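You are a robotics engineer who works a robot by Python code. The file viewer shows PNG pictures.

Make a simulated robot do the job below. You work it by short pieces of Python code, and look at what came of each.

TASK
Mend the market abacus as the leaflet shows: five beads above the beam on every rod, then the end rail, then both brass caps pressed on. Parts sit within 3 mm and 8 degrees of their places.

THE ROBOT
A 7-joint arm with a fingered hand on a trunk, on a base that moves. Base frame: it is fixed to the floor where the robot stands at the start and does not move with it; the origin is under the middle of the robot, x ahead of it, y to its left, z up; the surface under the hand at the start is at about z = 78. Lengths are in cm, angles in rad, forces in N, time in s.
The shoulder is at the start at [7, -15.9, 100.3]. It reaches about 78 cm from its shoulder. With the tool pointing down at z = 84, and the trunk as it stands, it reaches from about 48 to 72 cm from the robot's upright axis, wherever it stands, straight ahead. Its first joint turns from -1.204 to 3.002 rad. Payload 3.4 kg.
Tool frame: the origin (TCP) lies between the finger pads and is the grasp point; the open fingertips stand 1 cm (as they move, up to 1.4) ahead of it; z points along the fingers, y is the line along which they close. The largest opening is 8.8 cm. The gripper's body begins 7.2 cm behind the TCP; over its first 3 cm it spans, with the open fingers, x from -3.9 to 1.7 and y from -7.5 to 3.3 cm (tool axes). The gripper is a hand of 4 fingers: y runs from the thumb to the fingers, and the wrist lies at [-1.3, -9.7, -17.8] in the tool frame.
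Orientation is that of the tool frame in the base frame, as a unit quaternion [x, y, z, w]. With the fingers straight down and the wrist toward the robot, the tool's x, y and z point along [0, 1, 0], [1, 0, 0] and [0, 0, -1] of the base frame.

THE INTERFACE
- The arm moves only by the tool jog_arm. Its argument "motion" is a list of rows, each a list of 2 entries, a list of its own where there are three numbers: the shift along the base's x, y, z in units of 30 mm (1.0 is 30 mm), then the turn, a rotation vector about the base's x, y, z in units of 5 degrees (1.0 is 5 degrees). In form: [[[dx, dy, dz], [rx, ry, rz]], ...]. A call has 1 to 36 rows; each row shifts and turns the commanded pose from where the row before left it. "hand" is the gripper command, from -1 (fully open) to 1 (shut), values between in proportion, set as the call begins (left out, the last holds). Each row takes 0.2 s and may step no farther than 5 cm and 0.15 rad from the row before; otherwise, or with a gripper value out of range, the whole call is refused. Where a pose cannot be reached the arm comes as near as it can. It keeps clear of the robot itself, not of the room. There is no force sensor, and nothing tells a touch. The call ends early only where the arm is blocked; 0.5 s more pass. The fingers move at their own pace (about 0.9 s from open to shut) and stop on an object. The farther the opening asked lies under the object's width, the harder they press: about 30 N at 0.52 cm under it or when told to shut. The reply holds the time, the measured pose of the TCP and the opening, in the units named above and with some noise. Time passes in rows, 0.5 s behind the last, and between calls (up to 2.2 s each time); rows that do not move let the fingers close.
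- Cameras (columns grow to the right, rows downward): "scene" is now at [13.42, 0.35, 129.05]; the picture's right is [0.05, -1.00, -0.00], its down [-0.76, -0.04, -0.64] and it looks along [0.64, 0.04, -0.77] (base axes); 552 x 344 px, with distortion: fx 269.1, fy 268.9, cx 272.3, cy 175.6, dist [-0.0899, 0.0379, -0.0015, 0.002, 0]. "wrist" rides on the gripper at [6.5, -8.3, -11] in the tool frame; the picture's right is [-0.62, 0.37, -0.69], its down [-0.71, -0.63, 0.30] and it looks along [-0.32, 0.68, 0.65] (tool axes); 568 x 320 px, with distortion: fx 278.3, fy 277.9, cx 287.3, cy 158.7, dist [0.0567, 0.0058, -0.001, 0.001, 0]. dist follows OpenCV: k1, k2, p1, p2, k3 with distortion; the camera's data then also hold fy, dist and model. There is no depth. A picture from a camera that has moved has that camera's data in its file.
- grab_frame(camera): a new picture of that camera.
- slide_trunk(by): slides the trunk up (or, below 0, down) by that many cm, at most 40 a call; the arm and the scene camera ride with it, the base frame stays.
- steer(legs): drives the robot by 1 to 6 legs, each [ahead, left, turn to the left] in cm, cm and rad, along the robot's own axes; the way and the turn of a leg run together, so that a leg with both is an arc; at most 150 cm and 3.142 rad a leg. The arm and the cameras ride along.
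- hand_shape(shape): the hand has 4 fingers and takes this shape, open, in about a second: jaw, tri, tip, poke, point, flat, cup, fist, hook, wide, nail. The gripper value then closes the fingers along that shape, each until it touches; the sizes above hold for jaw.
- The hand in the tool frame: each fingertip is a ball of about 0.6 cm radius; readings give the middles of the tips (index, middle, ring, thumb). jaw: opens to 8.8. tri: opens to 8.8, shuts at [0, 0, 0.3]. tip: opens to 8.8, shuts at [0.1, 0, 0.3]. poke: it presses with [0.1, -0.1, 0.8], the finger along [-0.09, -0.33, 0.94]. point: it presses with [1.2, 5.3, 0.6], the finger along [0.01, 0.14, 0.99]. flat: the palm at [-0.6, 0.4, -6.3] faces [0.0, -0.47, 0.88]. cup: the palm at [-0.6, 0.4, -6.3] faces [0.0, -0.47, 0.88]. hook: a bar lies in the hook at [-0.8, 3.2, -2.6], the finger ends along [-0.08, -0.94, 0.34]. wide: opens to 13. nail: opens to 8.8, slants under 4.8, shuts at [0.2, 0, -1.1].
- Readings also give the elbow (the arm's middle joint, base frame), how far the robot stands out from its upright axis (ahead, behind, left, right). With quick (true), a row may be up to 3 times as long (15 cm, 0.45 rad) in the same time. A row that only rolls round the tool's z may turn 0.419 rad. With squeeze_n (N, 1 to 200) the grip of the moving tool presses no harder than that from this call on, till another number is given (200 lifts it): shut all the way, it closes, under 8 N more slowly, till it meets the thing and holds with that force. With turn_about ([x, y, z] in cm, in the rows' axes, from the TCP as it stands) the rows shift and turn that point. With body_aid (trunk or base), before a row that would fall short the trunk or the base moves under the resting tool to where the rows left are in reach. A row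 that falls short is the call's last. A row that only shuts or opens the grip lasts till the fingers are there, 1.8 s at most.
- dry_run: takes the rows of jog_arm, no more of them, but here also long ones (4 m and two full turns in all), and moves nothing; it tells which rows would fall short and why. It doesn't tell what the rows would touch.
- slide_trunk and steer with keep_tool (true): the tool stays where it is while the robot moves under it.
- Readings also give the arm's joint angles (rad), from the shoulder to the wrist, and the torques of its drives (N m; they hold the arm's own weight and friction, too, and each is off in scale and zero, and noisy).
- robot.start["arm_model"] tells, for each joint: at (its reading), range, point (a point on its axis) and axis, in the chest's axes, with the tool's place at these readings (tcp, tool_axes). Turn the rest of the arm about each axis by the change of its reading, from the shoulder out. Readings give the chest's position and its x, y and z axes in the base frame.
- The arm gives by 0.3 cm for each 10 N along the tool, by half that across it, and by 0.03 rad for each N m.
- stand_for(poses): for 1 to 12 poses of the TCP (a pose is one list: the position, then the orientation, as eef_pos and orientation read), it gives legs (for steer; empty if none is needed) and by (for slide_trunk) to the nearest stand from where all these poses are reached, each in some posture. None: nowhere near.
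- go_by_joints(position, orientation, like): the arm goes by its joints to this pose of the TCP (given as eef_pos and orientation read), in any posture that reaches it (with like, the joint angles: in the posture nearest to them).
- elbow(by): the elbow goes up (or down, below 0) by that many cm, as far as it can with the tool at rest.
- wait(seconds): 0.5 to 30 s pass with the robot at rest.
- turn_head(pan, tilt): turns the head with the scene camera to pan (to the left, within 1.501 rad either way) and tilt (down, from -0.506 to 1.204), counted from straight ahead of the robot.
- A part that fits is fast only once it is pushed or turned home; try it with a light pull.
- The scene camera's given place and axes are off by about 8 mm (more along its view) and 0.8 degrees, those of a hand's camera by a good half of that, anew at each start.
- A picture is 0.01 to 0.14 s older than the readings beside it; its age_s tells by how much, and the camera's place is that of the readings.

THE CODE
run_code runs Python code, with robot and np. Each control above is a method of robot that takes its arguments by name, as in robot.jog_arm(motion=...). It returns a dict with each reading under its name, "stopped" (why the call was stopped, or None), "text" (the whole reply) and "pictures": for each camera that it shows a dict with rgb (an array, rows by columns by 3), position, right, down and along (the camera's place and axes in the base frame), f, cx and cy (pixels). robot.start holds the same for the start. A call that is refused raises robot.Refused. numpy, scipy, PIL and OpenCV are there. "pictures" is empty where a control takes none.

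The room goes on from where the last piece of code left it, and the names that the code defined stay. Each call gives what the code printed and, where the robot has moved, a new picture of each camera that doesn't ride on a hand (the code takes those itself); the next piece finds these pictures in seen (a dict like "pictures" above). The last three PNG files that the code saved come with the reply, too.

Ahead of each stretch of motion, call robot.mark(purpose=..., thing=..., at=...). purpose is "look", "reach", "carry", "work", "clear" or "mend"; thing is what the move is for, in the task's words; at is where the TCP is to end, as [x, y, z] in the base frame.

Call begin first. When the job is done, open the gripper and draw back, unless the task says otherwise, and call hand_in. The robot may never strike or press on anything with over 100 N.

Request:
begin()

```text
The code runs in /workdir/runs/start0.
time: 0.0
eef_pos: [53.96, -9.93, 107.71]
orientation: [0.707, 0.707, 0.001, -0.001]
width: 8.75
shape: jaw
fingertips: [[0.48, 4.92, 0.21], [-0.91, 4.98, 0.26], [-2.29, 4.99, 0.0], [0.02, -4.96, 0.1]]
joint angles: [2.913, 0.134, 0.293, 1.524, -0.426, -0.826, 0.389]
joint torques: [8.1, 0.4, 1.23, -4.85, 0.05, 0.4, -0.01]
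elbow: [15.99, -18.76, 126.57]
trunk travel left (down, up): [-62.5, 21.5]
robot x, y, heading: [-0.27, 0.26, 0.001]
stands out: [60.4, 22.5, 22.7, 24.9]
chest position: [0.03, -0.15, 100.16]
chest axes: [[1.0, 0.0, -0.0004], [0.0, 1.0, 0.0008], [0.0004, -0.0008, 1.0]]
head pan, tilt: [0.054, 0.871]
at 0 s; pictures: scene
```

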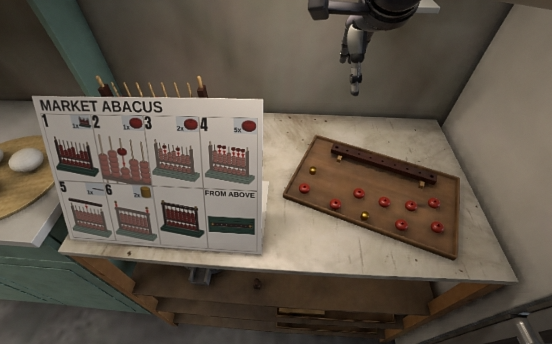

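```python
import numpy as np, cv2
from PIL import Image
print(robot.start.keys())
print(robot.start['arm_model'])
p=robot.grab_frame(camera='scene')
print(p.keys()); print(p['text'])
pic=p['pictures']['scene']
print({k:v for k,v in pic.items() if k!='rgb'})
def up(pic,name,box=None,s=3):
    im=pic['rgb'] if isinstance(pic,dict) else pic
    if box: im=im[box[1]:box[3],box[0]:box[2]]
    Image.fromarray(cv2.resize(im,None,fx=s,fy=s,interpolation=cv2.INTER_CUBIC)).save(name)
up(pic,'a.png',(20,60,280,270),6)
up(pic,'b.png',(270,120,480,270),6)
w=robot.grab_frame(camera='wrist')['pictures']['wrist']
print({k:v for k,v in w.items() if k!='rgb'})
up(w,'c.png',None,2)
```

```text
dict_keys(['stopped', 'text', 'time', 'eef_pos', 'orientation', 'width', 'shape', 'fingertips', 'joint angles', 'joint torques', 'elbow', 'trunk travel left (down, up)', 'robot x, y, heading', 'stands out', 'chest position', 'chest axes', 'head pan, tilt', 'pictures', 'arm_model'])
{'at': [2.91295, 0.13404, 0.29252, 1.5228, -0.42551, -0.82484, 0.38956], 'range': [[-1.15192, 2.96706], [-0.40143, 2.56563], [-2.56563, 2.56563], [0.03491, 2.51327], [-2.86234, 2.86234], [-2.00713, 2.00713], [-3.00197, 3.00197]], 'point': [[6.96, -9.13, 0.04], [6.96, -15.8, 0.04], [8.84, -16.91, 8.14], [15.92, -18.7, 26.53], [25.33, -16.51, 28.07], [44.23, -10.96, 25.43], [47.54, -10.97, 21.04]], 'axis': [[0.0, -1.0, 0.0008], [0.9741, -0.0002, -0.2263], [0.2243, -0.1329, 0.9654], [-0.2519, 0.9491, 0.1891], [0.9511, 0.2789, -0.1329], [0.3032, -0.9249, 0.2293], [0.6021, -0.0005, -0.7984]], 'slides': [False, False, False, False, False, False, False], 'tcp': [53.93, -9.72, 7.65], 'tool_axes': [[0.0, 1.0, -0.0006], [1.0, 0.0, 0.0004], [0.0004, -0.0006, -1.0]]}
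dict_keys(['stopped', 'text', 'taken', 'pictures'])
taken
{'position': array([ 13.42,   0.35, 129.05]), 'right': array([ 5.420e-02, -9.985e-01, -8.000e-04]), 'down': array([-0.7645, -0.0409, -0.6433]), 'along': array([ 0.6423,  0.0355, -0.7656]), 'f': 269.1, 'cx': 272.3, 'cy': 175.6, 'fy': 268.9, 'dist': array([-0.0899,  0.0379, -0.0015,  0.002 ,  0.    ]), 'model': 'radial', 'age_s': 0.047}
{'position': array([ 45.7 ,  -3.35, 118.91]), 'right': array([ 0.3671, -0.621 ,  0.6926]), 'down': array([-0.6315, -0.713 , -0.3047]), 'along': array([ 0.683 , -0.3255, -0.6538]), 'f': 278.3, 'cx': 287.3, 'cy': 158.7, 'fy': 277.9, 'dist': array([ 0.0567,  0.0058, -0.001 ,  0.001 ,  0.    ]), 'model': 'radial', 'age_s': 0.056}
at 0 s; pictures: a.png, b.png, c.png
```

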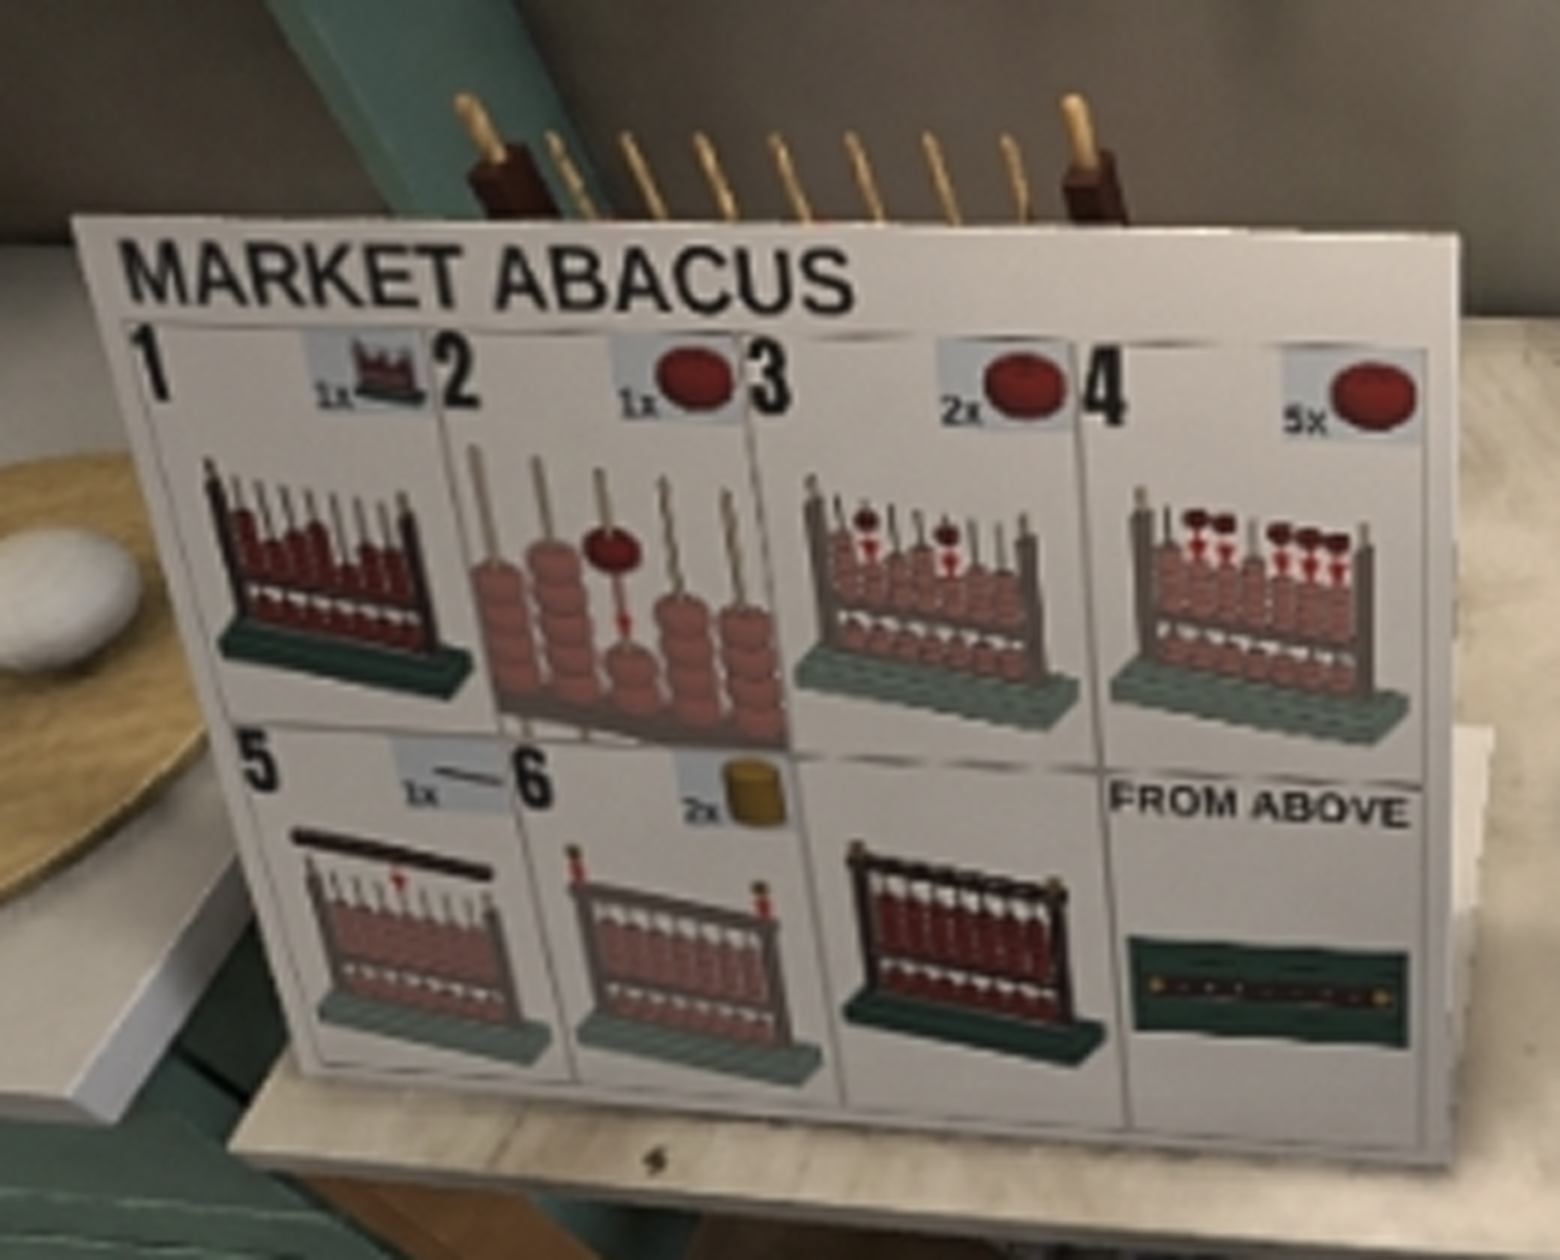

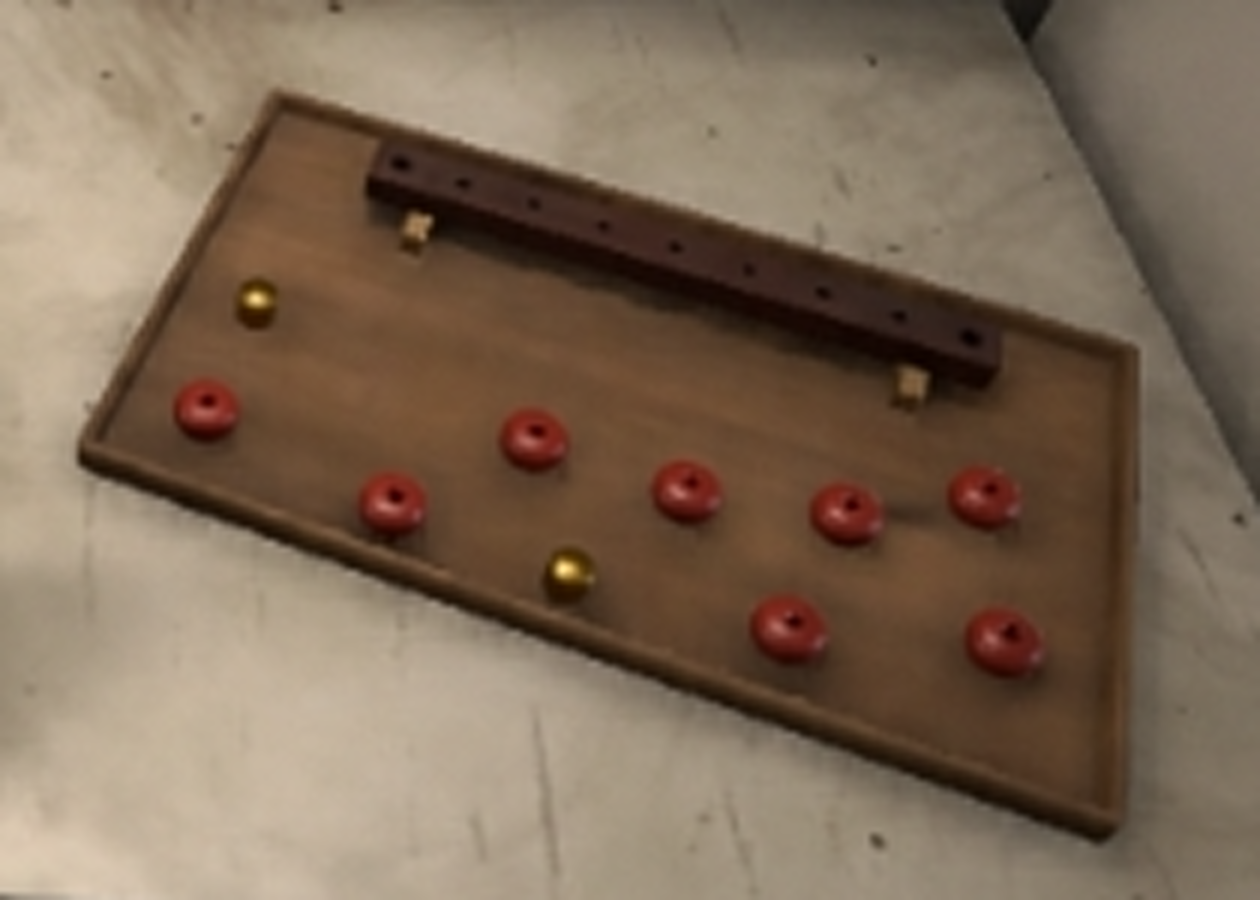

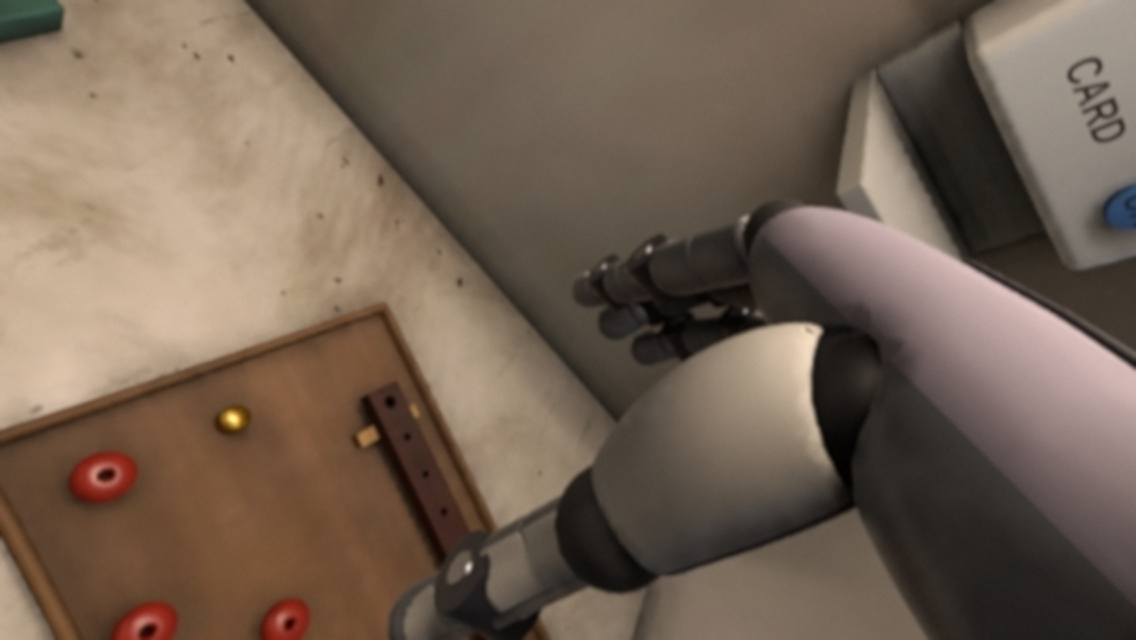

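```python
from scipy.spatial.transform import Rotation as Rot
def Kof(p): return np.array([[p['f'],0,p['cx']],[0,p['fy'],p['cy']],[0,0,1.]])
def Rof(p):
    R=np.array([p['right'],p['down'],p['along']]).T
    u,s,vt=np.linalg.svd(R); return u@vt
def ray(p,uv):
    uv=np.array(uv,float).reshape(-1,1,2)
    n=cv2.undistortPointsIter(uv,Kof(p),np.array(p['dist']),None,None,(3,50,1e-9)).reshape(-1,2)
    d=np.c_[n,np.ones(len(n))]@Rof(p).T
    return d/np.linalg.norm(d,axis=1)[:,None]
def onz(p,uv,z):
    d=ray(p,uv); o=np.array(p['position']); t=(z-o[2])/d[:,2]
    return o+d*t[:,None]
def proj(p,X):
    X=np.array(X,float).reshape(-1,3); Xc=(X-p['position'])@Rof(p)
    return cv2.projectPoints(Xc,np.zeros(3),np.zeros(3),Kof(p),np.array(p['dist']))[0].reshape(-1,2)
def tri(obs):
    A=np.zeros((3,3));b=np.zeros(3)
    for p,uv in obs:
        d=ray(p,uv)[0];M=np.eye(3)-np.outer(d,d);A+=M;b+=M@p['position']
    X=np.linalg.solve(A,b)
    return X,[np.round(proj(p,X)[0]-uv,2) for p,uv in obs]
def grab(cam,n=8):
    ps=[robot.grab_frame(camera=cam)['pictures'][cam] for i in range(n)]
    p=dict(ps[0]); p['rgbf']=np.mean([q['rgb'].astype(float) for q in ps],0)
    p['rgb']=p['rgbf'].round().astype(np.uint8)
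    for k in ['position','right','down','along']: p[k]=np.mean([q[k] for q in ps],0)
    p['sd']=np.mean(np.std([q['rgb'].astype(float) for q in ps],0)); p['psd']=np.std([q['position'] for q in ps],0)
    return p
np.set_printoptions(precision=2,suppress=True,linewidth=160)
S0=grab('scene');W0=grab('wrist');print(S0['sd'],S0['psd'],W0['sd'],W0['psd'])
def B(x,y,box,s): return ((x+.5)/s-.5+box[0],(y+.5)/s-.5+box[1])
bx=(270,120)
for n,(x,y),(a,b) in [('bead',(207,401),(106,475)),('bead2',(394,495),(148,630)),('bead3',(536,430),(289,624)),('cap',(257,302),(233,419)),('railL',(400,162),(390,401)),('r1',(463,183),(407,437)),('r2',(533,204),(425,474)),('r3',(603,226),(444,512)),('traycorner',(277,92),(384,306))]:
    print(n,tri([(S0,B(x,y,bx,6)),(W0,B(a,b,(0,0),2))]))
print(onz(S0,[(58,253),(520,283),(437,118),(265,112),(68,238),(262,254)],78))
for z in [95,98,100,103]: print(z,onz(S0,[B(465,100,(20,60),6),B(1073,100,(20,60),6),(33,96),(263,99)],z))
print(onz(W0,[(31,5),(30,14),(0,20)],79))
up(S0,'a.png',None,3)
```

```text
0.7033803039194896 [0. 0. 0.] 4.812181031493317 [0. 0. 0.]
bead (array([52.11, -4.38, 79.59]), [array([-2.27, -0.38]), array([3.91, 3.69])])
bead2 (array([ 47.9 , -11.3 ,  79.65]), [array([-2.03, -0.01]), array([3.62, 2.61])])
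bead3 (array([ 51.17, -17.15,  79.61]), [array([-1.62,  0.2 ]), array([2.6 , 1.69])])
cap (array([58.13, -6.68, 78.66]), [array([-2.07, -0.26]), array([2.98, 3.02])])
railL (array([ 65.29, -13.21,  80.08]), [array([-1.48,  0.08]), array([1.96, 1.67])])
r1 (array([ 64.1 , -15.88,  80.08]), [array([-1.26,  0.16]), array([1.73, 1.28])])
r2 (array([ 62.88, -18.71,  80.16]), [array([-1.29,  0.25]), array([1.82, 1.19])])
r3 (array([ 61.63, -21.55,  80.26]), [array([-0.98,  0.26]), array([1.42, 0.81])])
traycorner (array([72.08, -8.36, 78.  ]), [array([-1.61, -0.18]), array([1.83, 2.18])])
[[ 32.74  46.22  78.  ]
 [ 31.7  -46.24  78.  ]
 [ 82.45 -47.4   78.  ]
 [ 81.93   6.39  78.  ]
 [ 36.21  45.92  78.  ]
 [ 35.62   3.67  78.  ]]
95 [[72.62 48.48 95.  ]
 [72.89 21.84 95.  ]
 [63.46 60.05 95.  ]
 [63.78  5.16 95.  ]]
98 [[67.4  44.24 98.  ]
 [67.65 19.95 98.  ]
 [59.05 54.79 98.  ]
 [59.34  4.74 98.  ]]
100 [[ 63.93  41.42 100.  ]
 [ 64.16  18.69 100.  ]
 [ 56.11  51.29 100.  ]
 [ 56.38   4.45 100.  ]]
103 [[ 58.71  37.17 103.  ]
 [ 58.92  16.79 103.  ]
 [ 51.7   46.03 103.  ]
 [ 51.95   4.03 103.  ]]
[[70.92 17.88 79.  ]
 [69.9  16.99 79.  ]
 [66.75 17.1  79.  ]]
at 0 s; pictures: a.png
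```

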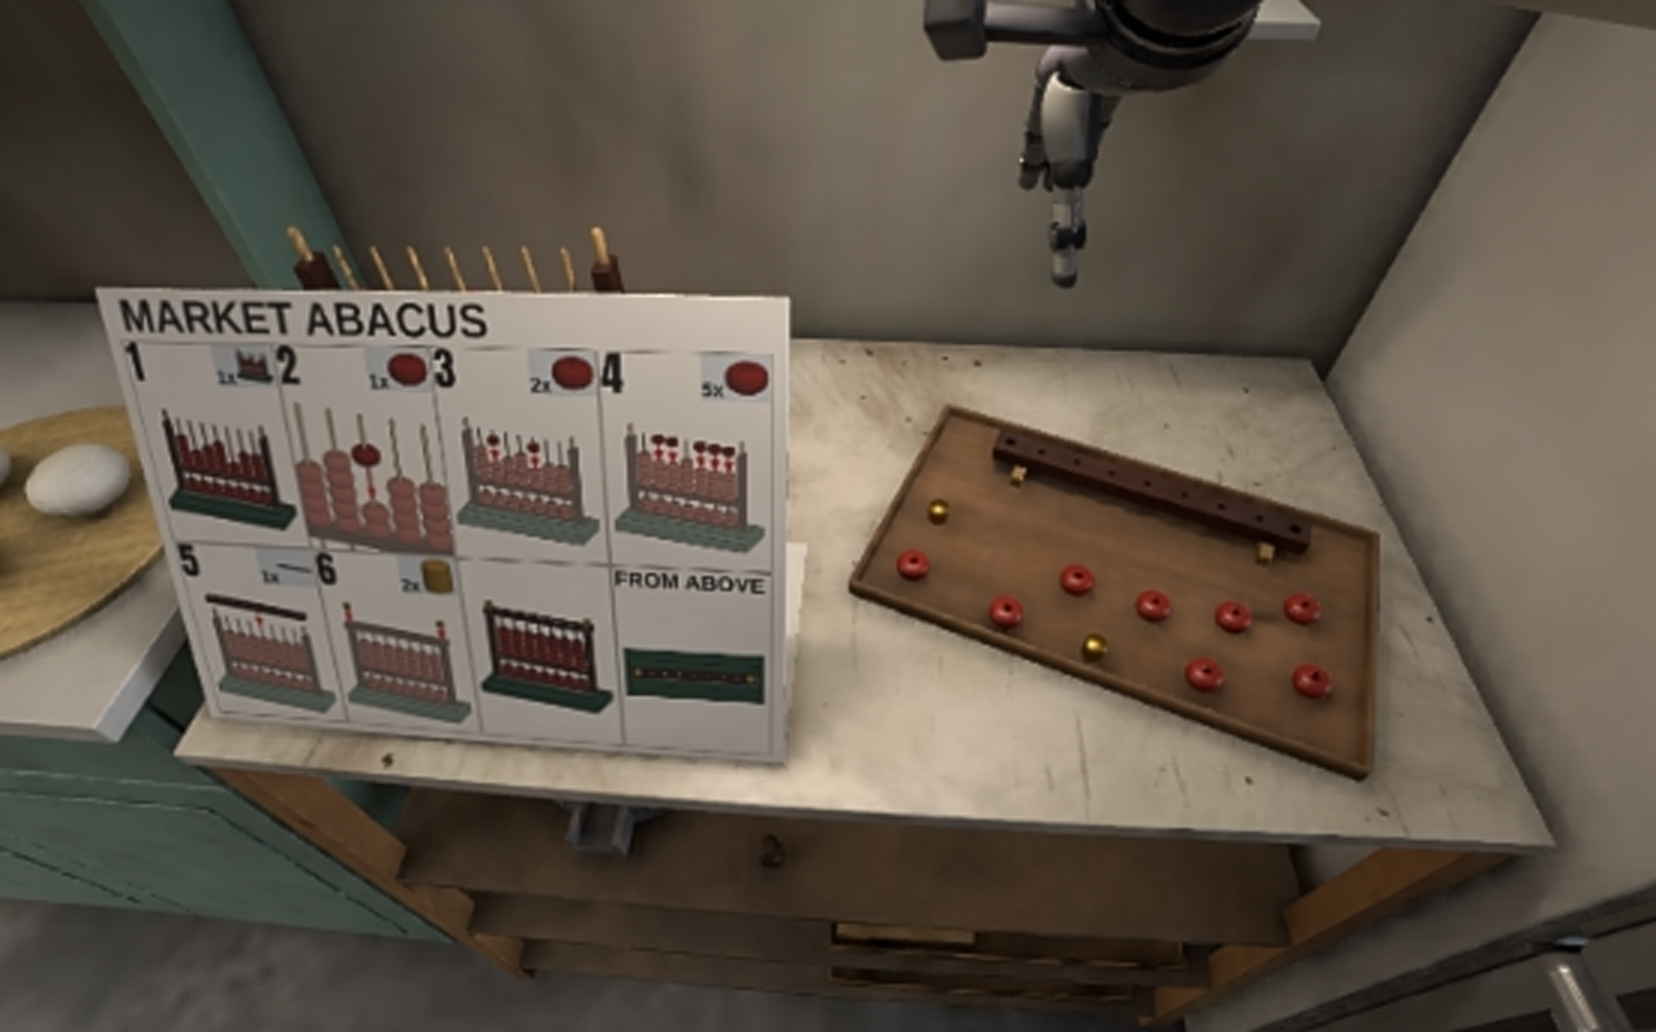

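```python
from scipy.optimize import least_squares
AM=robot.start['arm_model']
q0=np.array(AM['at']);PT=np.array(AM['point']);AX=np.array(AM['axis']);AX/=np.linalg.norm(AX,axis=1)[:,None];RG=np.array(AM['range'])
def fk(q):
    R=np.eye(3);t=np.zeros(3);pts=[]
    for i in range(7):
        pts.append(R@PT[i]+t)
        Ri=Rot.from_rotvec(AX[i]*(q[i]-q0[i])).as_matrix()
        t=t+R@(PT[i]-Ri@PT[i]);R=R@Ri
    return R@np.array(AM['tcp'])+t,R@np.array(AM['tool_axes']).T,np.array(pts)
R0=np.array([[0,1,0],[1,0,0],[0,0,-1.]]).T
def Ryaw(deg,tilt=0): return Rot.from_euler('z',deg,degrees=True).as_matrix()@Rot.from_euler('y',-tilt,degrees=True).as_matrix()@R0
def ik(p,R,chest,head=0,qi=None):
    Rb=Rot.from_euler('z',head,degrees=True).as_matrix()
    p=Rb.T@(np.array(p)-chest);R=Rb.T@R
    qi=q0 if qi is None else qi
    def f(q):
        P,RR,_=fk(q);return np.r_[P-p,20*Rot.from_matrix(RR@R.T).as_rotvec(),0.02*(q-qi)]
    r=least_squares(f,np.clip(qi,RG[:,0]+.06,RG[:,1]-.06),bounds=(RG[:,0]+.05,RG[:,1]-.05))
    return r.x,np.linalg.norm(r.fun[:6]),fk(r.x)[2]@Rb.T+chest
beadpx=[(207,401),(394,495),(536,430),(690,481),(849,505),(988,487),(793,620),(1010,632)]
beads0=onz(S0,[B(x,y,bx,6) for x,y in beadpx],80.0);print(beads0)
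print(onz(S0,[B(x,y,bx,6) for x,y in [(257,302),(569,574)]],79.3))
rail0=onz(S0,[B(x,y,bx,6) for x,y in [(400,162),(463,183),(533,204),(603,226),(675,247),(749,270),(823,292),(899,316),(970,337)]],80.5);print(rail0,np.linalg.norm(np.diff(rail0,axis=0),axis=1),np.linalg.norm(rail0[0]-rail0[-1]))
print('left counter',onz(S0,[(36,243),(0,240),(62,200)],84),onz(S0,[(36,243),(0,240),(62,200)],88))
tg=[((67.5,44.3,99),0),((67.5,44.3,106),0),((67.5,20,99),0),((52,-4,79.5),0),((47.5,-11,79.5),0),((41,-34,79.5),0),((41,-34,79.5),-30),((60,-24,80.5),-23),((48,-36,79.5),0)]
for ch,h in [((5,15,110),0),((5,20,110),0),((5,20,120),0),((5,25,115),0),((5,10,115),20)]:
    print(ch,h)
    for p,y in tg:
        q,e,pts=ik(p,Ryaw(y),np.array(ch),h);print('  ',p,y,round(e,2),q,pts[3],pts[5])
qd=lambda R:list(Rot.from_matrix(R).as_quat())
print(robot.stand_for(poses=[list(p)+qd(Ryaw(y)) for p,y in tg]))
```

```text
[[ 51.71  -4.87  80.  ]
 [ 47.67 -11.67  80.  ]
 [ 50.95 -17.39  80.  ]
 [ 48.83 -22.87  80.  ]
 [ 48.   -28.68  80.  ]
 [ 49.06 -34.31  80.  ]
 [ 42.97 -25.33  80.  ]
 [ 42.77 -33.06  80.  ]]
[[ 57.51  -7.1   79.3 ]
 [ 44.99 -17.89  79.3 ]]
[[ 64.89 -13.48  80.5 ]
 [ 63.75 -16.08  80.5 ]
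 [ 62.64 -18.92  80.5 ]
 [ 61.5  -21.71  80.5 ]
 [ 60.45 -24.55  80.5 ]
 [ 59.3  -27.4   80.5 ]
 [ 58.24 -30.22  80.5 ]
 [ 57.09 -33.05  80.5 ]
 [ 56.11 -35.67  80.5 ]] [2.84 3.05 3.01 3.03 3.07 3.01 3.05 2.8 ] 23.866735006482337
left counter [[32.08 46.29 84.  ]
 [32.23 53.69 84.  ]
 [41.98 46.77 84.  ]] [[30.42 42.21 88.  ]
 [30.56 48.95 88.  ]
 [39.44 42.65 88.  ]]
(5, 15, 110) 0
   (67.5, 44.3, 99) 0 6.21 [ 1.69 -0.35  1.57  0.72 -2.08 -1.12  1.17] [ 37.06  11.51 112.94] [ 53.53  35.76 114.82]
   (67.5, 44.3, 106) 0 6.77 [ 1.83 -0.35  1.57  0.69 -1.94 -1.16  1.12] [ 36.36  11.52 116.61] [ 53.    35.3  121.07]
   (67.5, 20, 99) 0 0.0 [ 2.37 -0.31  0.26  1.21 -0.4  -0.55  0.69] [ 32.31   8.45 127.09] [ 57.81  18.75 116.78]
   (52, -4, 79.5) 0 0.0 [ 2.26  0.06 -0.12  2.11 -0.24  0.5   0.15] [ 35.22  -2.86 125.69] [42.31 -5.25 97.28]
   (47.5, -11, 79.5) 0 0.0 [ 2.34  0.36 -0.26  2.2  -0.43  0.55 -0.02] [ 32.44 -11.35 126.15] [ 37.81 -12.25  97.28]
   (41, -34, 79.5) 0 0.0 [ 2.92  1.07 -0.83  1.73  0.84 -0.25 -2.06] [ 16.42 -26.32 120.97] [ 31.31 -35.26  97.29]
   (41, -34, 79.5) -30 0.0 [ 2.59  0.81 -0.71  1.91 -0.61  0.33  0.11] [ 23.13 -22.39 124.17] [ 31.98 -30.24  97.28]
   (60, -24, 80.5) -23 0.0 [ 2.14  0.93  0.27  1.52 -2.   -0.42  1.36] [ 28.12 -22.68 117.15] [ 50.58 -21.36  98.28]
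   (48, -36, 79.5) 0 0.0 [ 2.87  1.36 -0.41  1.44 -0.73 -0.34 -0.67] [ 15.73 -28.4  113.85] [ 38.31 -37.25  97.29]
(5, 20, 110) 0
   (67.5, 44.3, 99) 0 3.25 [ 1.7  -0.35  1.57  0.64 -2.03 -1.19  1.08] [ 37.01  16.51 113.34] [ 55.24  39.42 115.72]
   (67.5, 44.3, 106) 0 3.91 [ 1.85 -0.35  1.57  0.61 -1.9  -1.23  1.02] [ 36.27  16.52 116.95] [ 54.64  38.83 122.16]
   (67.5, 20, 99) 0 0.0 [ 2.41 -0.21  0.23  1.33 -0.42 -0.47  0.62] [ 32.17  10.55 128.53] [ 57.81  18.75 116.78]
   (52, -4, 79.5) 0 0.0 [ 2.28  0.26 -0.18  2.06 -0.38  0.46  0.07] [ 34.2   -3.42 125.45] [42.31 -5.25 97.28]
   (47.5, -11, 79.5) 0 0.0 [ 2.4   0.55 -0.34  2.11 -0.58  0.44 -0.06] [ 29.6  -11.33 125.47] [ 37.81 -12.25  97.29]
   (41, -34, 79.5) 0 0.0 [ 2.92  1.16 -0.82  1.5   0.44 -0.37 -1.71] [ 15.91 -22.27 118.66] [ 31.31 -35.26  97.29]
   (41, -34, 79.5) -30 0.0 [ 2.74  0.99 -0.76  1.71 -0.78  0.14  0.1 ] [ 19.19 -20.3  121.78] [ 31.98 -30.24  97.28]
   (60, -24, 80.5) -23 0.0 [ 2.14  0.64 -0.15  1.38 -0.56 -0.02  0.27] [ 32.19 -12.85 119.54] [ 50.59 -21.36  98.28]
   (48, -36, 79.5) 0 0.0 [ 2.48  1.48  0.07  1.18 -0.71 -0.53 -0.83] [ 15.95 -23.62 110.58] [ 38.31 -37.26  97.29]
(5, 20, 120) 0
   (67.5, 44.3, 99) 0 3.16 [ 1.48 -0.35  1.57  0.64 -2.24 -1.09  1.15] [ 37.13  16.51 117.79] [ 55.38  39.46 116.15]
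   (67.5, 44.3, 106) 0 3.12 [ 1.64 -0.35  1.57  0.65 -2.09 -1.17  1.1 ] [ 37.18  16.51 121.7 ] [ 55.37  39.53 122.89]
   (67.5, 20, 99) 0 0.0 [ 2.23 -0.32  0.09  1.35 -0.37 -0.25  0.69] [ 34.6   13.37 133.96] [ 57.81  18.75 116.78]
   (52, -4, 79.5) 0 0.0 [ 1.91  0.29 -0.1   1.85 -0.32  0.6   0.02] [ 38.1   -4.   126.32] [42.31 -5.25 97.28]
   (47.5, -11, 79.5) 0 0.0 [ 1.98  0.61 -0.16  1.89 -0.54  0.59 -0.1 ] [ 33.85 -12.25 126.39] [ 37.81 -12.25  97.29]
   (41, -34, 79.5) 0 0.0 [ 2.4   1.76  0.12  1.27 -0.87 -0.4  -0.94] [ 10.75 -23.35 114.55] [ 31.31 -35.26  97.29]
   (41, -34, 79.5) -30 0.0 [ 2.92  1.5  -0.69  1.49 -2.66 -0.2   1.55] [ 14.14 -23.83 119.72] [ 31.97 -30.24  97.28]
   (60, -24, 80.5) -23 0.0 [ 1.63  0.93  0.54  1.14 -1.99 -0.23  1.27] [ 29.92 -17.38 118.77] [ 50.58 -21.36  98.28]
   (48, -36, 79.5) 0 2.51 [ 2.92  1.97  0.    1.14 -1.43 -0.58 -0.69] [ 12.33 -21.58 108.84] [ 35.75 -35.28  97.6 ]
(5, 25, 115) 0
   (67.5, 44.3, 99) 0 0.32 [ 1.61 -0.35  1.57  0.55 -2.07 -1.2   1.  ] [ 37.21  21.51 115.97] [ 57.52  42.72 116.69]
   (67.5, 44.3, 106) 0 0.71 [ 1.76 -0.35  1.57  0.53 -1.94 -1.26  0.94] [ 36.79  21.52 119.71] [ 57.16  42.33 123.52]
   (67.5, 20, 99) 0 0.0 [ 2.35 -0.15  0.14  1.43 -0.43 -0.3   0.58] [ 33.52  13.7  132.51] [ 57.81  18.75 116.78]
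   (52, -4, 79.5) 0 0.0 [ 2.12  0.47 -0.17  1.9  -0.5   0.46 -0.  ] [ 34.48  -3.94 125.56] [42.31 -5.25 97.28]
   (47.5, -11, 79.5) 0 0.0 [ 2.26  0.8  -0.29  1.9  -0.73  0.38 -0.11] [ 28.33 -11.33 125.07] [ 37.81 -12.25  97.29]
   (41, -34, 79.5) 0 0.0 [ 2.8   1.5  -0.51  1.11 -0.14 -0.51 -1.38] [ 14.54 -18.79 114.9 ] [ 31.31 -35.26  97.29]
   (41, -34, 79.5) -30 0.0 [ 2.74  1.32 -0.61  1.39 -0.84 -0.03 -0.1 ] [ 16.14 -18.32 118.96] [ 31.98 -30.24  97.29]
   (60, -24, 80.5) -23 0.0 [ 1.85  0.86  0.17  1.08 -0.62 -0.13  0.08] [ 30.67 -11.63 117.54] [ 50.59 -21.37  98.28]
   (48, -36, 79.5) 0 3.15 [ 2.92  1.84  0.    1.04 -1.21 -0.64 -0.82] [ 13.1  -17.79 107.24] [ 35.32 -34.37  97.54]
(5, 10, 115) 20
   (67.5, 44.3, 99) 0 2.73 [ 1.59 -0.35  1.57  0.26 -2.12 -1.14  1.07] [ 36.47  17.74 115.54] [ 55.57  40.05 116.04]
   (67.5, 44.3, 106) 0 3.11 [ 1.72 -0.35  1.57  0.25 -2.03 -1.22  1.01] [ 36.21  17.65 118.8 ] [ 55.21  39.72 122.62]
   (67.5, 20, 99) 0 0.0 [ 2.37 -0.22 -0.05  1.48 -0.35 -0.34  0.83] [ 34.57  10.46 132.72] [ 57.8   18.75 116.78]
   (52, -4, 79.5) 0 0.0 [ 2.12  0.3  -0.28  2.2  -0.14  0.76  0.12] [ 42.59  -2.69 126.54] [42.31 -5.25 97.28]
   (47.5, -11, 79.5) 0 0.0 [ 2.24  0.63 -0.47  2.28 -0.37  0.83 -0.07] [ 40.55 -12.53 126.53] [ 37.81 -12.25  97.29]
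   (41, -34, 79.5) 0 0.0 [ 2.58  1.05 -1.2   1.8  -1.35  0.79  0.44] [ 32.37 -24.02 124.4 ] [ 31.31 -35.25  97.28]
   (41, -34, 79.5) -30 0.0 [ 2.59  0.99 -1.13  1.98 -0.7   0.66  0.31] [ 32.91 -22.99 125.73] [ 31.98 -30.24  97.28]
   (60, -24, 80.5) -23 0.0 [ 2.88  1.39 -0.47  1.7  -2.42 -0.56  1.59] [ 29.64 -27.38 117.97] [ 50.58 -21.37  98.28]
   (48, -36, 79.5) 0 0.0 [ 2.47  1.07 -1.    1.57 -1.49  0.65  0.7 ] [ 33.43 -23.82 122.94] [ 38.31 -37.25  97.28]
{'stopped': None, 'text': 'legs: [[7.5, 0.0, 0.0], [0.0, 0.0, 1.571]]\nby: 10.0', 'legs': [[7.5, 0.0, 0.0], [0.0, 0.0, 1.571]], 'by': 10.0, 'pictures': {}}
at 0 s; pictures: scene
```

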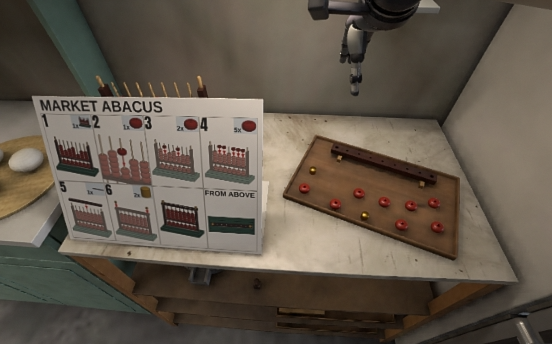

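```python
robot.mark(purpose='look',thing='abacus behind the leaflet',at=[54,-10,119.7])
r=robot.slide_trunk(by=12)
r=robot.turn_head(pan=0.2,tilt=1.1);print(r['text'])
S1=grab('scene');W1=grab('wrist',16)
print({k:v for k,v in S1.items() if k[:3]!='rgb'})
up(S1,'a.png',None,3);up(W1,'b.png',None,2)
```

```text
time: 3.1
eef_pos: [54.08, -9.98, 119.8]
orientation: [0.707, 0.707, 0.001, -0.001]
width: 8.75
shape: jaw
fingertips: [[0.48, 4.92, 0.21], [-0.91, 4.98, 0.26], [-2.29, 4.99, 0.0], [0.02, -4.96, 0.1]]
joint angles: [2.913, 0.134, 0.293, 1.522, -0.424, -0.826, 0.389]
joint torques: [8.03, 0.27, 1.05, -4.67, 0.02, 0.4, -0.01]
elbow: [16.03, -18.76, 138.95]
trunk travel left (down, up): [-74.5, 9.5]
robot x, y, heading: [-0.27, 0.26, 0.001]
stands out: [60.4, 22.5, 22.7, 24.9]
chest position: [0.16, -0.23, 112.16]
chest axes: [[1.0, 0.0, -0.0004], [0.0, 1.0, 0.0008], [0.0004, -0.0008, 1.0]]
head pan, tilt: [0.201, 1.1]
{'position': array([ 11.71,   1.24, 139.34]), 'right': array([ 0.2 , -0.98, -0.  ]), 'down': array([-0.87, -0.18, -0.45]), 'along': array([ 0.44,  0.09, -0.89]), 'f': 269.1, 'cx': 272.3, 'cy': 175.6, 'fy': 268.9, 'dist': array([-0.09,  0.04, -0.  ,  0.  ,  0.  ]), 'model': 'radial', 'age_s': 0.04, 'sd': np.float64(0.7035037009067979), 'psd': array([0., 0., 0.])}
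at 3 s; pictures: scene, a.png, b.png
```

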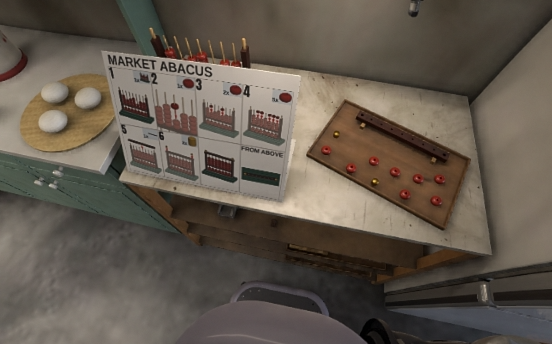

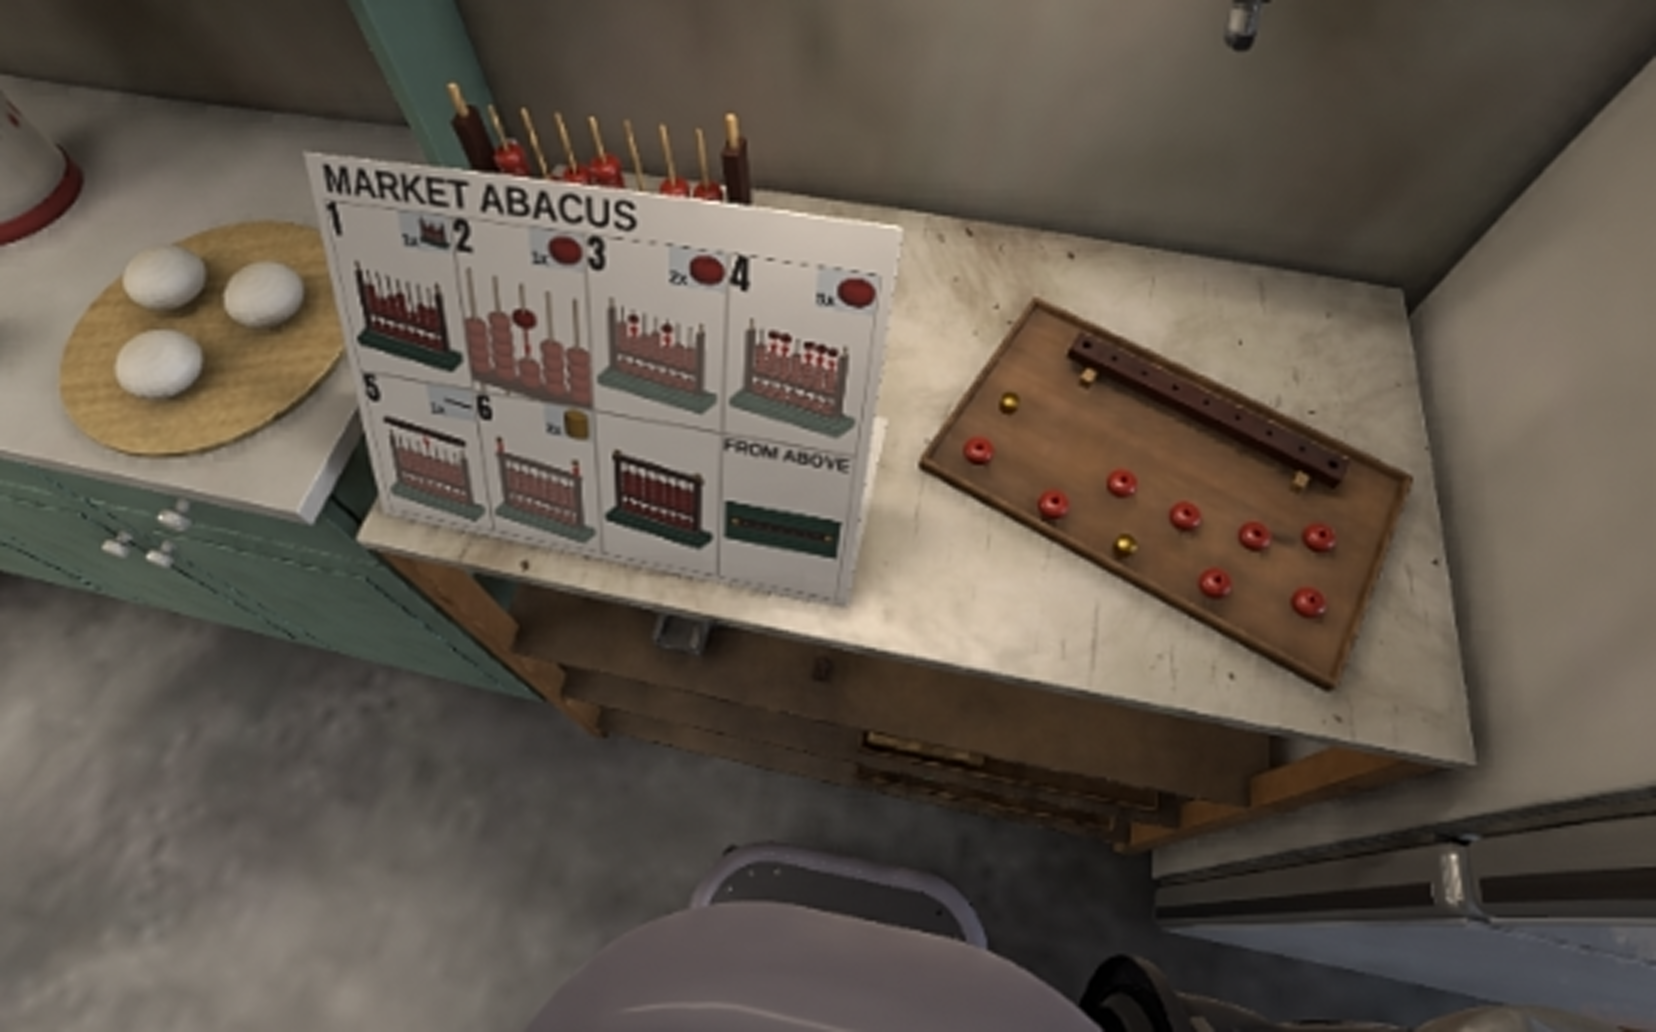

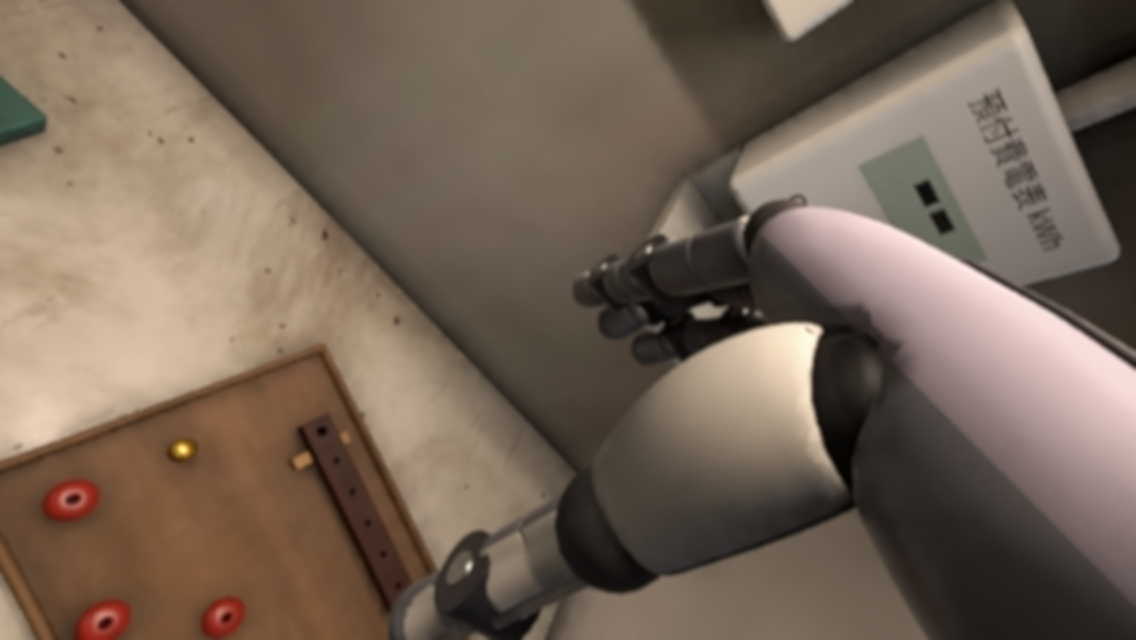

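```python
O=(0,0)
for n,a,b in [('lfTL',(97,288),(304,152)),('lfTR',(790,297),(902,227)),('lfBR',(786,762),(848,605)),('lfBL',(207,715),(386,514)),('postL',(294,230),(454,86)),('postR',(598,230),(732,117)),('cnt',(110,740),(310,523)),('tabL',(175,755),(358,539)),('tabR',(1555,847),(1476,765)),('tabBR',(1312,360),(1403,290)),('supp',(806,545),(887,420))]:
    print(n,tri([(S0,B(*a,O,3)),(S1,B(*b,O,3))]))
for z in [15,20,25,30]: print(z,onz(S1,[B(x,y,O,3) for x,y in [(692,900),(705,872),(725,855),(770,843),(850,853),(930,872),(965,895),(985,935)]],z)[:,:2].tolist())
print(onz(S1,[B(x,y,O,3) for x,y in [(600,738),(540,700),(0,572),(1120,855)]],0))
print('meter',tri([(W0,B(965,25,O,2)),(W1,B(730,178,O,2))]),tri([(W0,B(868,72,O,2)),(W1,B(680,180,O,2))]),tri([(W0,B(62,28,O,2)),(W1,B(45,128,O,2))]))
up(S1,'a.png',(140,20,270,80),10)
```

```text
lfTL (array([ 51.71,  46.33, 102.99]), [array([-0.5 ,  0.31]), array([ 0.37, -0.28])])
lfTR (array([ 50.96,   3.95, 103.73]), [array([-0.09,  0.01]), array([ 0.08, -0.  ])])
lfBR (array([36.58,  3.83, 76.02]), [array([ 0.22, -0.13]), array([-0.2 ,  0.08])])
lfBL (array([34.69, 42.82, 81.32]), [array([-0.14,  0.19]), array([ 0.1 , -0.14])])
postL (array([65.93, 42.96, 98.81]), [array([-0.15,  0.08]), array([ 0.13, -0.08])])
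postR (array([64.89, 18.85, 99.56]), [array([-0.1 ,  0.03]), array([ 0.09, -0.03])])
cnt (array([33.53, 51.2 , 78.64]), [array([-0.14,  0.2 ]), array([ 0.09, -0.15])])
tabL (array([33.57, 47.52, 76.79]), [array([ 0.03, -0.05]), array([-0.02,  0.03])])
tabR (array([ 32.78, -47.98,  75.77]), [array([-0.29, -0.49]), array([0.1 , 0.41])])
tabBR (array([ 82.08, -47.29,  77.69]), [array([-0.36, -0.17]), array([0.32, 0.23])])
supp (array([54.27,  3.55, 78.15]), [array([ 0.11, -0.02]), array([-0.1 ,  0.01])])
15 [[11.660737292000972, 19.708407728499708], [15.726650048617572, 18.838611708228584], [18.608808041457507, 16.574733412172343], [21.594177756689007, 10.538053621939898], [22.575894621646114, -1.151967341279281], [22.251911521473858, -12.932909996816262], [20.1188107949072, -18.296103405225992], [15.400850094187629, -21.741825551916193]]
20 [[11.662718259831077, 18.96575018754347], [15.565131227296291, 18.130930684092], [18.33139095759642, 15.958088188906606], [21.196712027370644, 10.164157304506253], [22.138951778568824, -1.055780782598274], [21.827996790837144, -12.362984389738239], [19.780672995530203, -17.51051134292802], [15.252432445233646, -20.8176730043886]]
25 [[11.664699227661181, 18.22309264658723], [15.403612405975013, 17.423249659955413], [18.053973873735334, 15.34144296564087], [20.79924629805228, 9.790260987072607], [21.70200893549153, -0.9595942239172672], [21.40408206020043, -11.793058782660216], [19.442535196153205, -16.724919280630047], [15.104014796279664, -19.893520456861005]]
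30 [[11.666680195491285, 17.480435105630995], [15.242093584653734, 16.71556863581883], [17.776556789874245, 14.72479774237513], [20.401780568733923, 9.416364669638963], [21.265066092414237, -0.8634076652362601], [20.980167329563713, -11.223133175582195], [19.104397396776207, -15.939327218332073], [14.955597147325683, -18.969367909333414]]
[[ 33.51  44.35   0.  ]
 [ 37.66  56.98   0.  ]
 [ 38.51 173.83   0.  ]
 [ 31.92 -44.93   0.  ]]
meter (array([ 76.67, -13.35, 118.03]), [array([2.7 , 4.92]), array([-2.11, -3.53])]) (array([ 79.71, -13.34, 113.89]), [array([-0.1 , -0.23]), array([0.09, 0.17])]) (array([69.78, 16.93, 79.26]), [array([-1.06, -0.43]), array([0.87, 0.26])])
at 3 s; pictures: a.png
```

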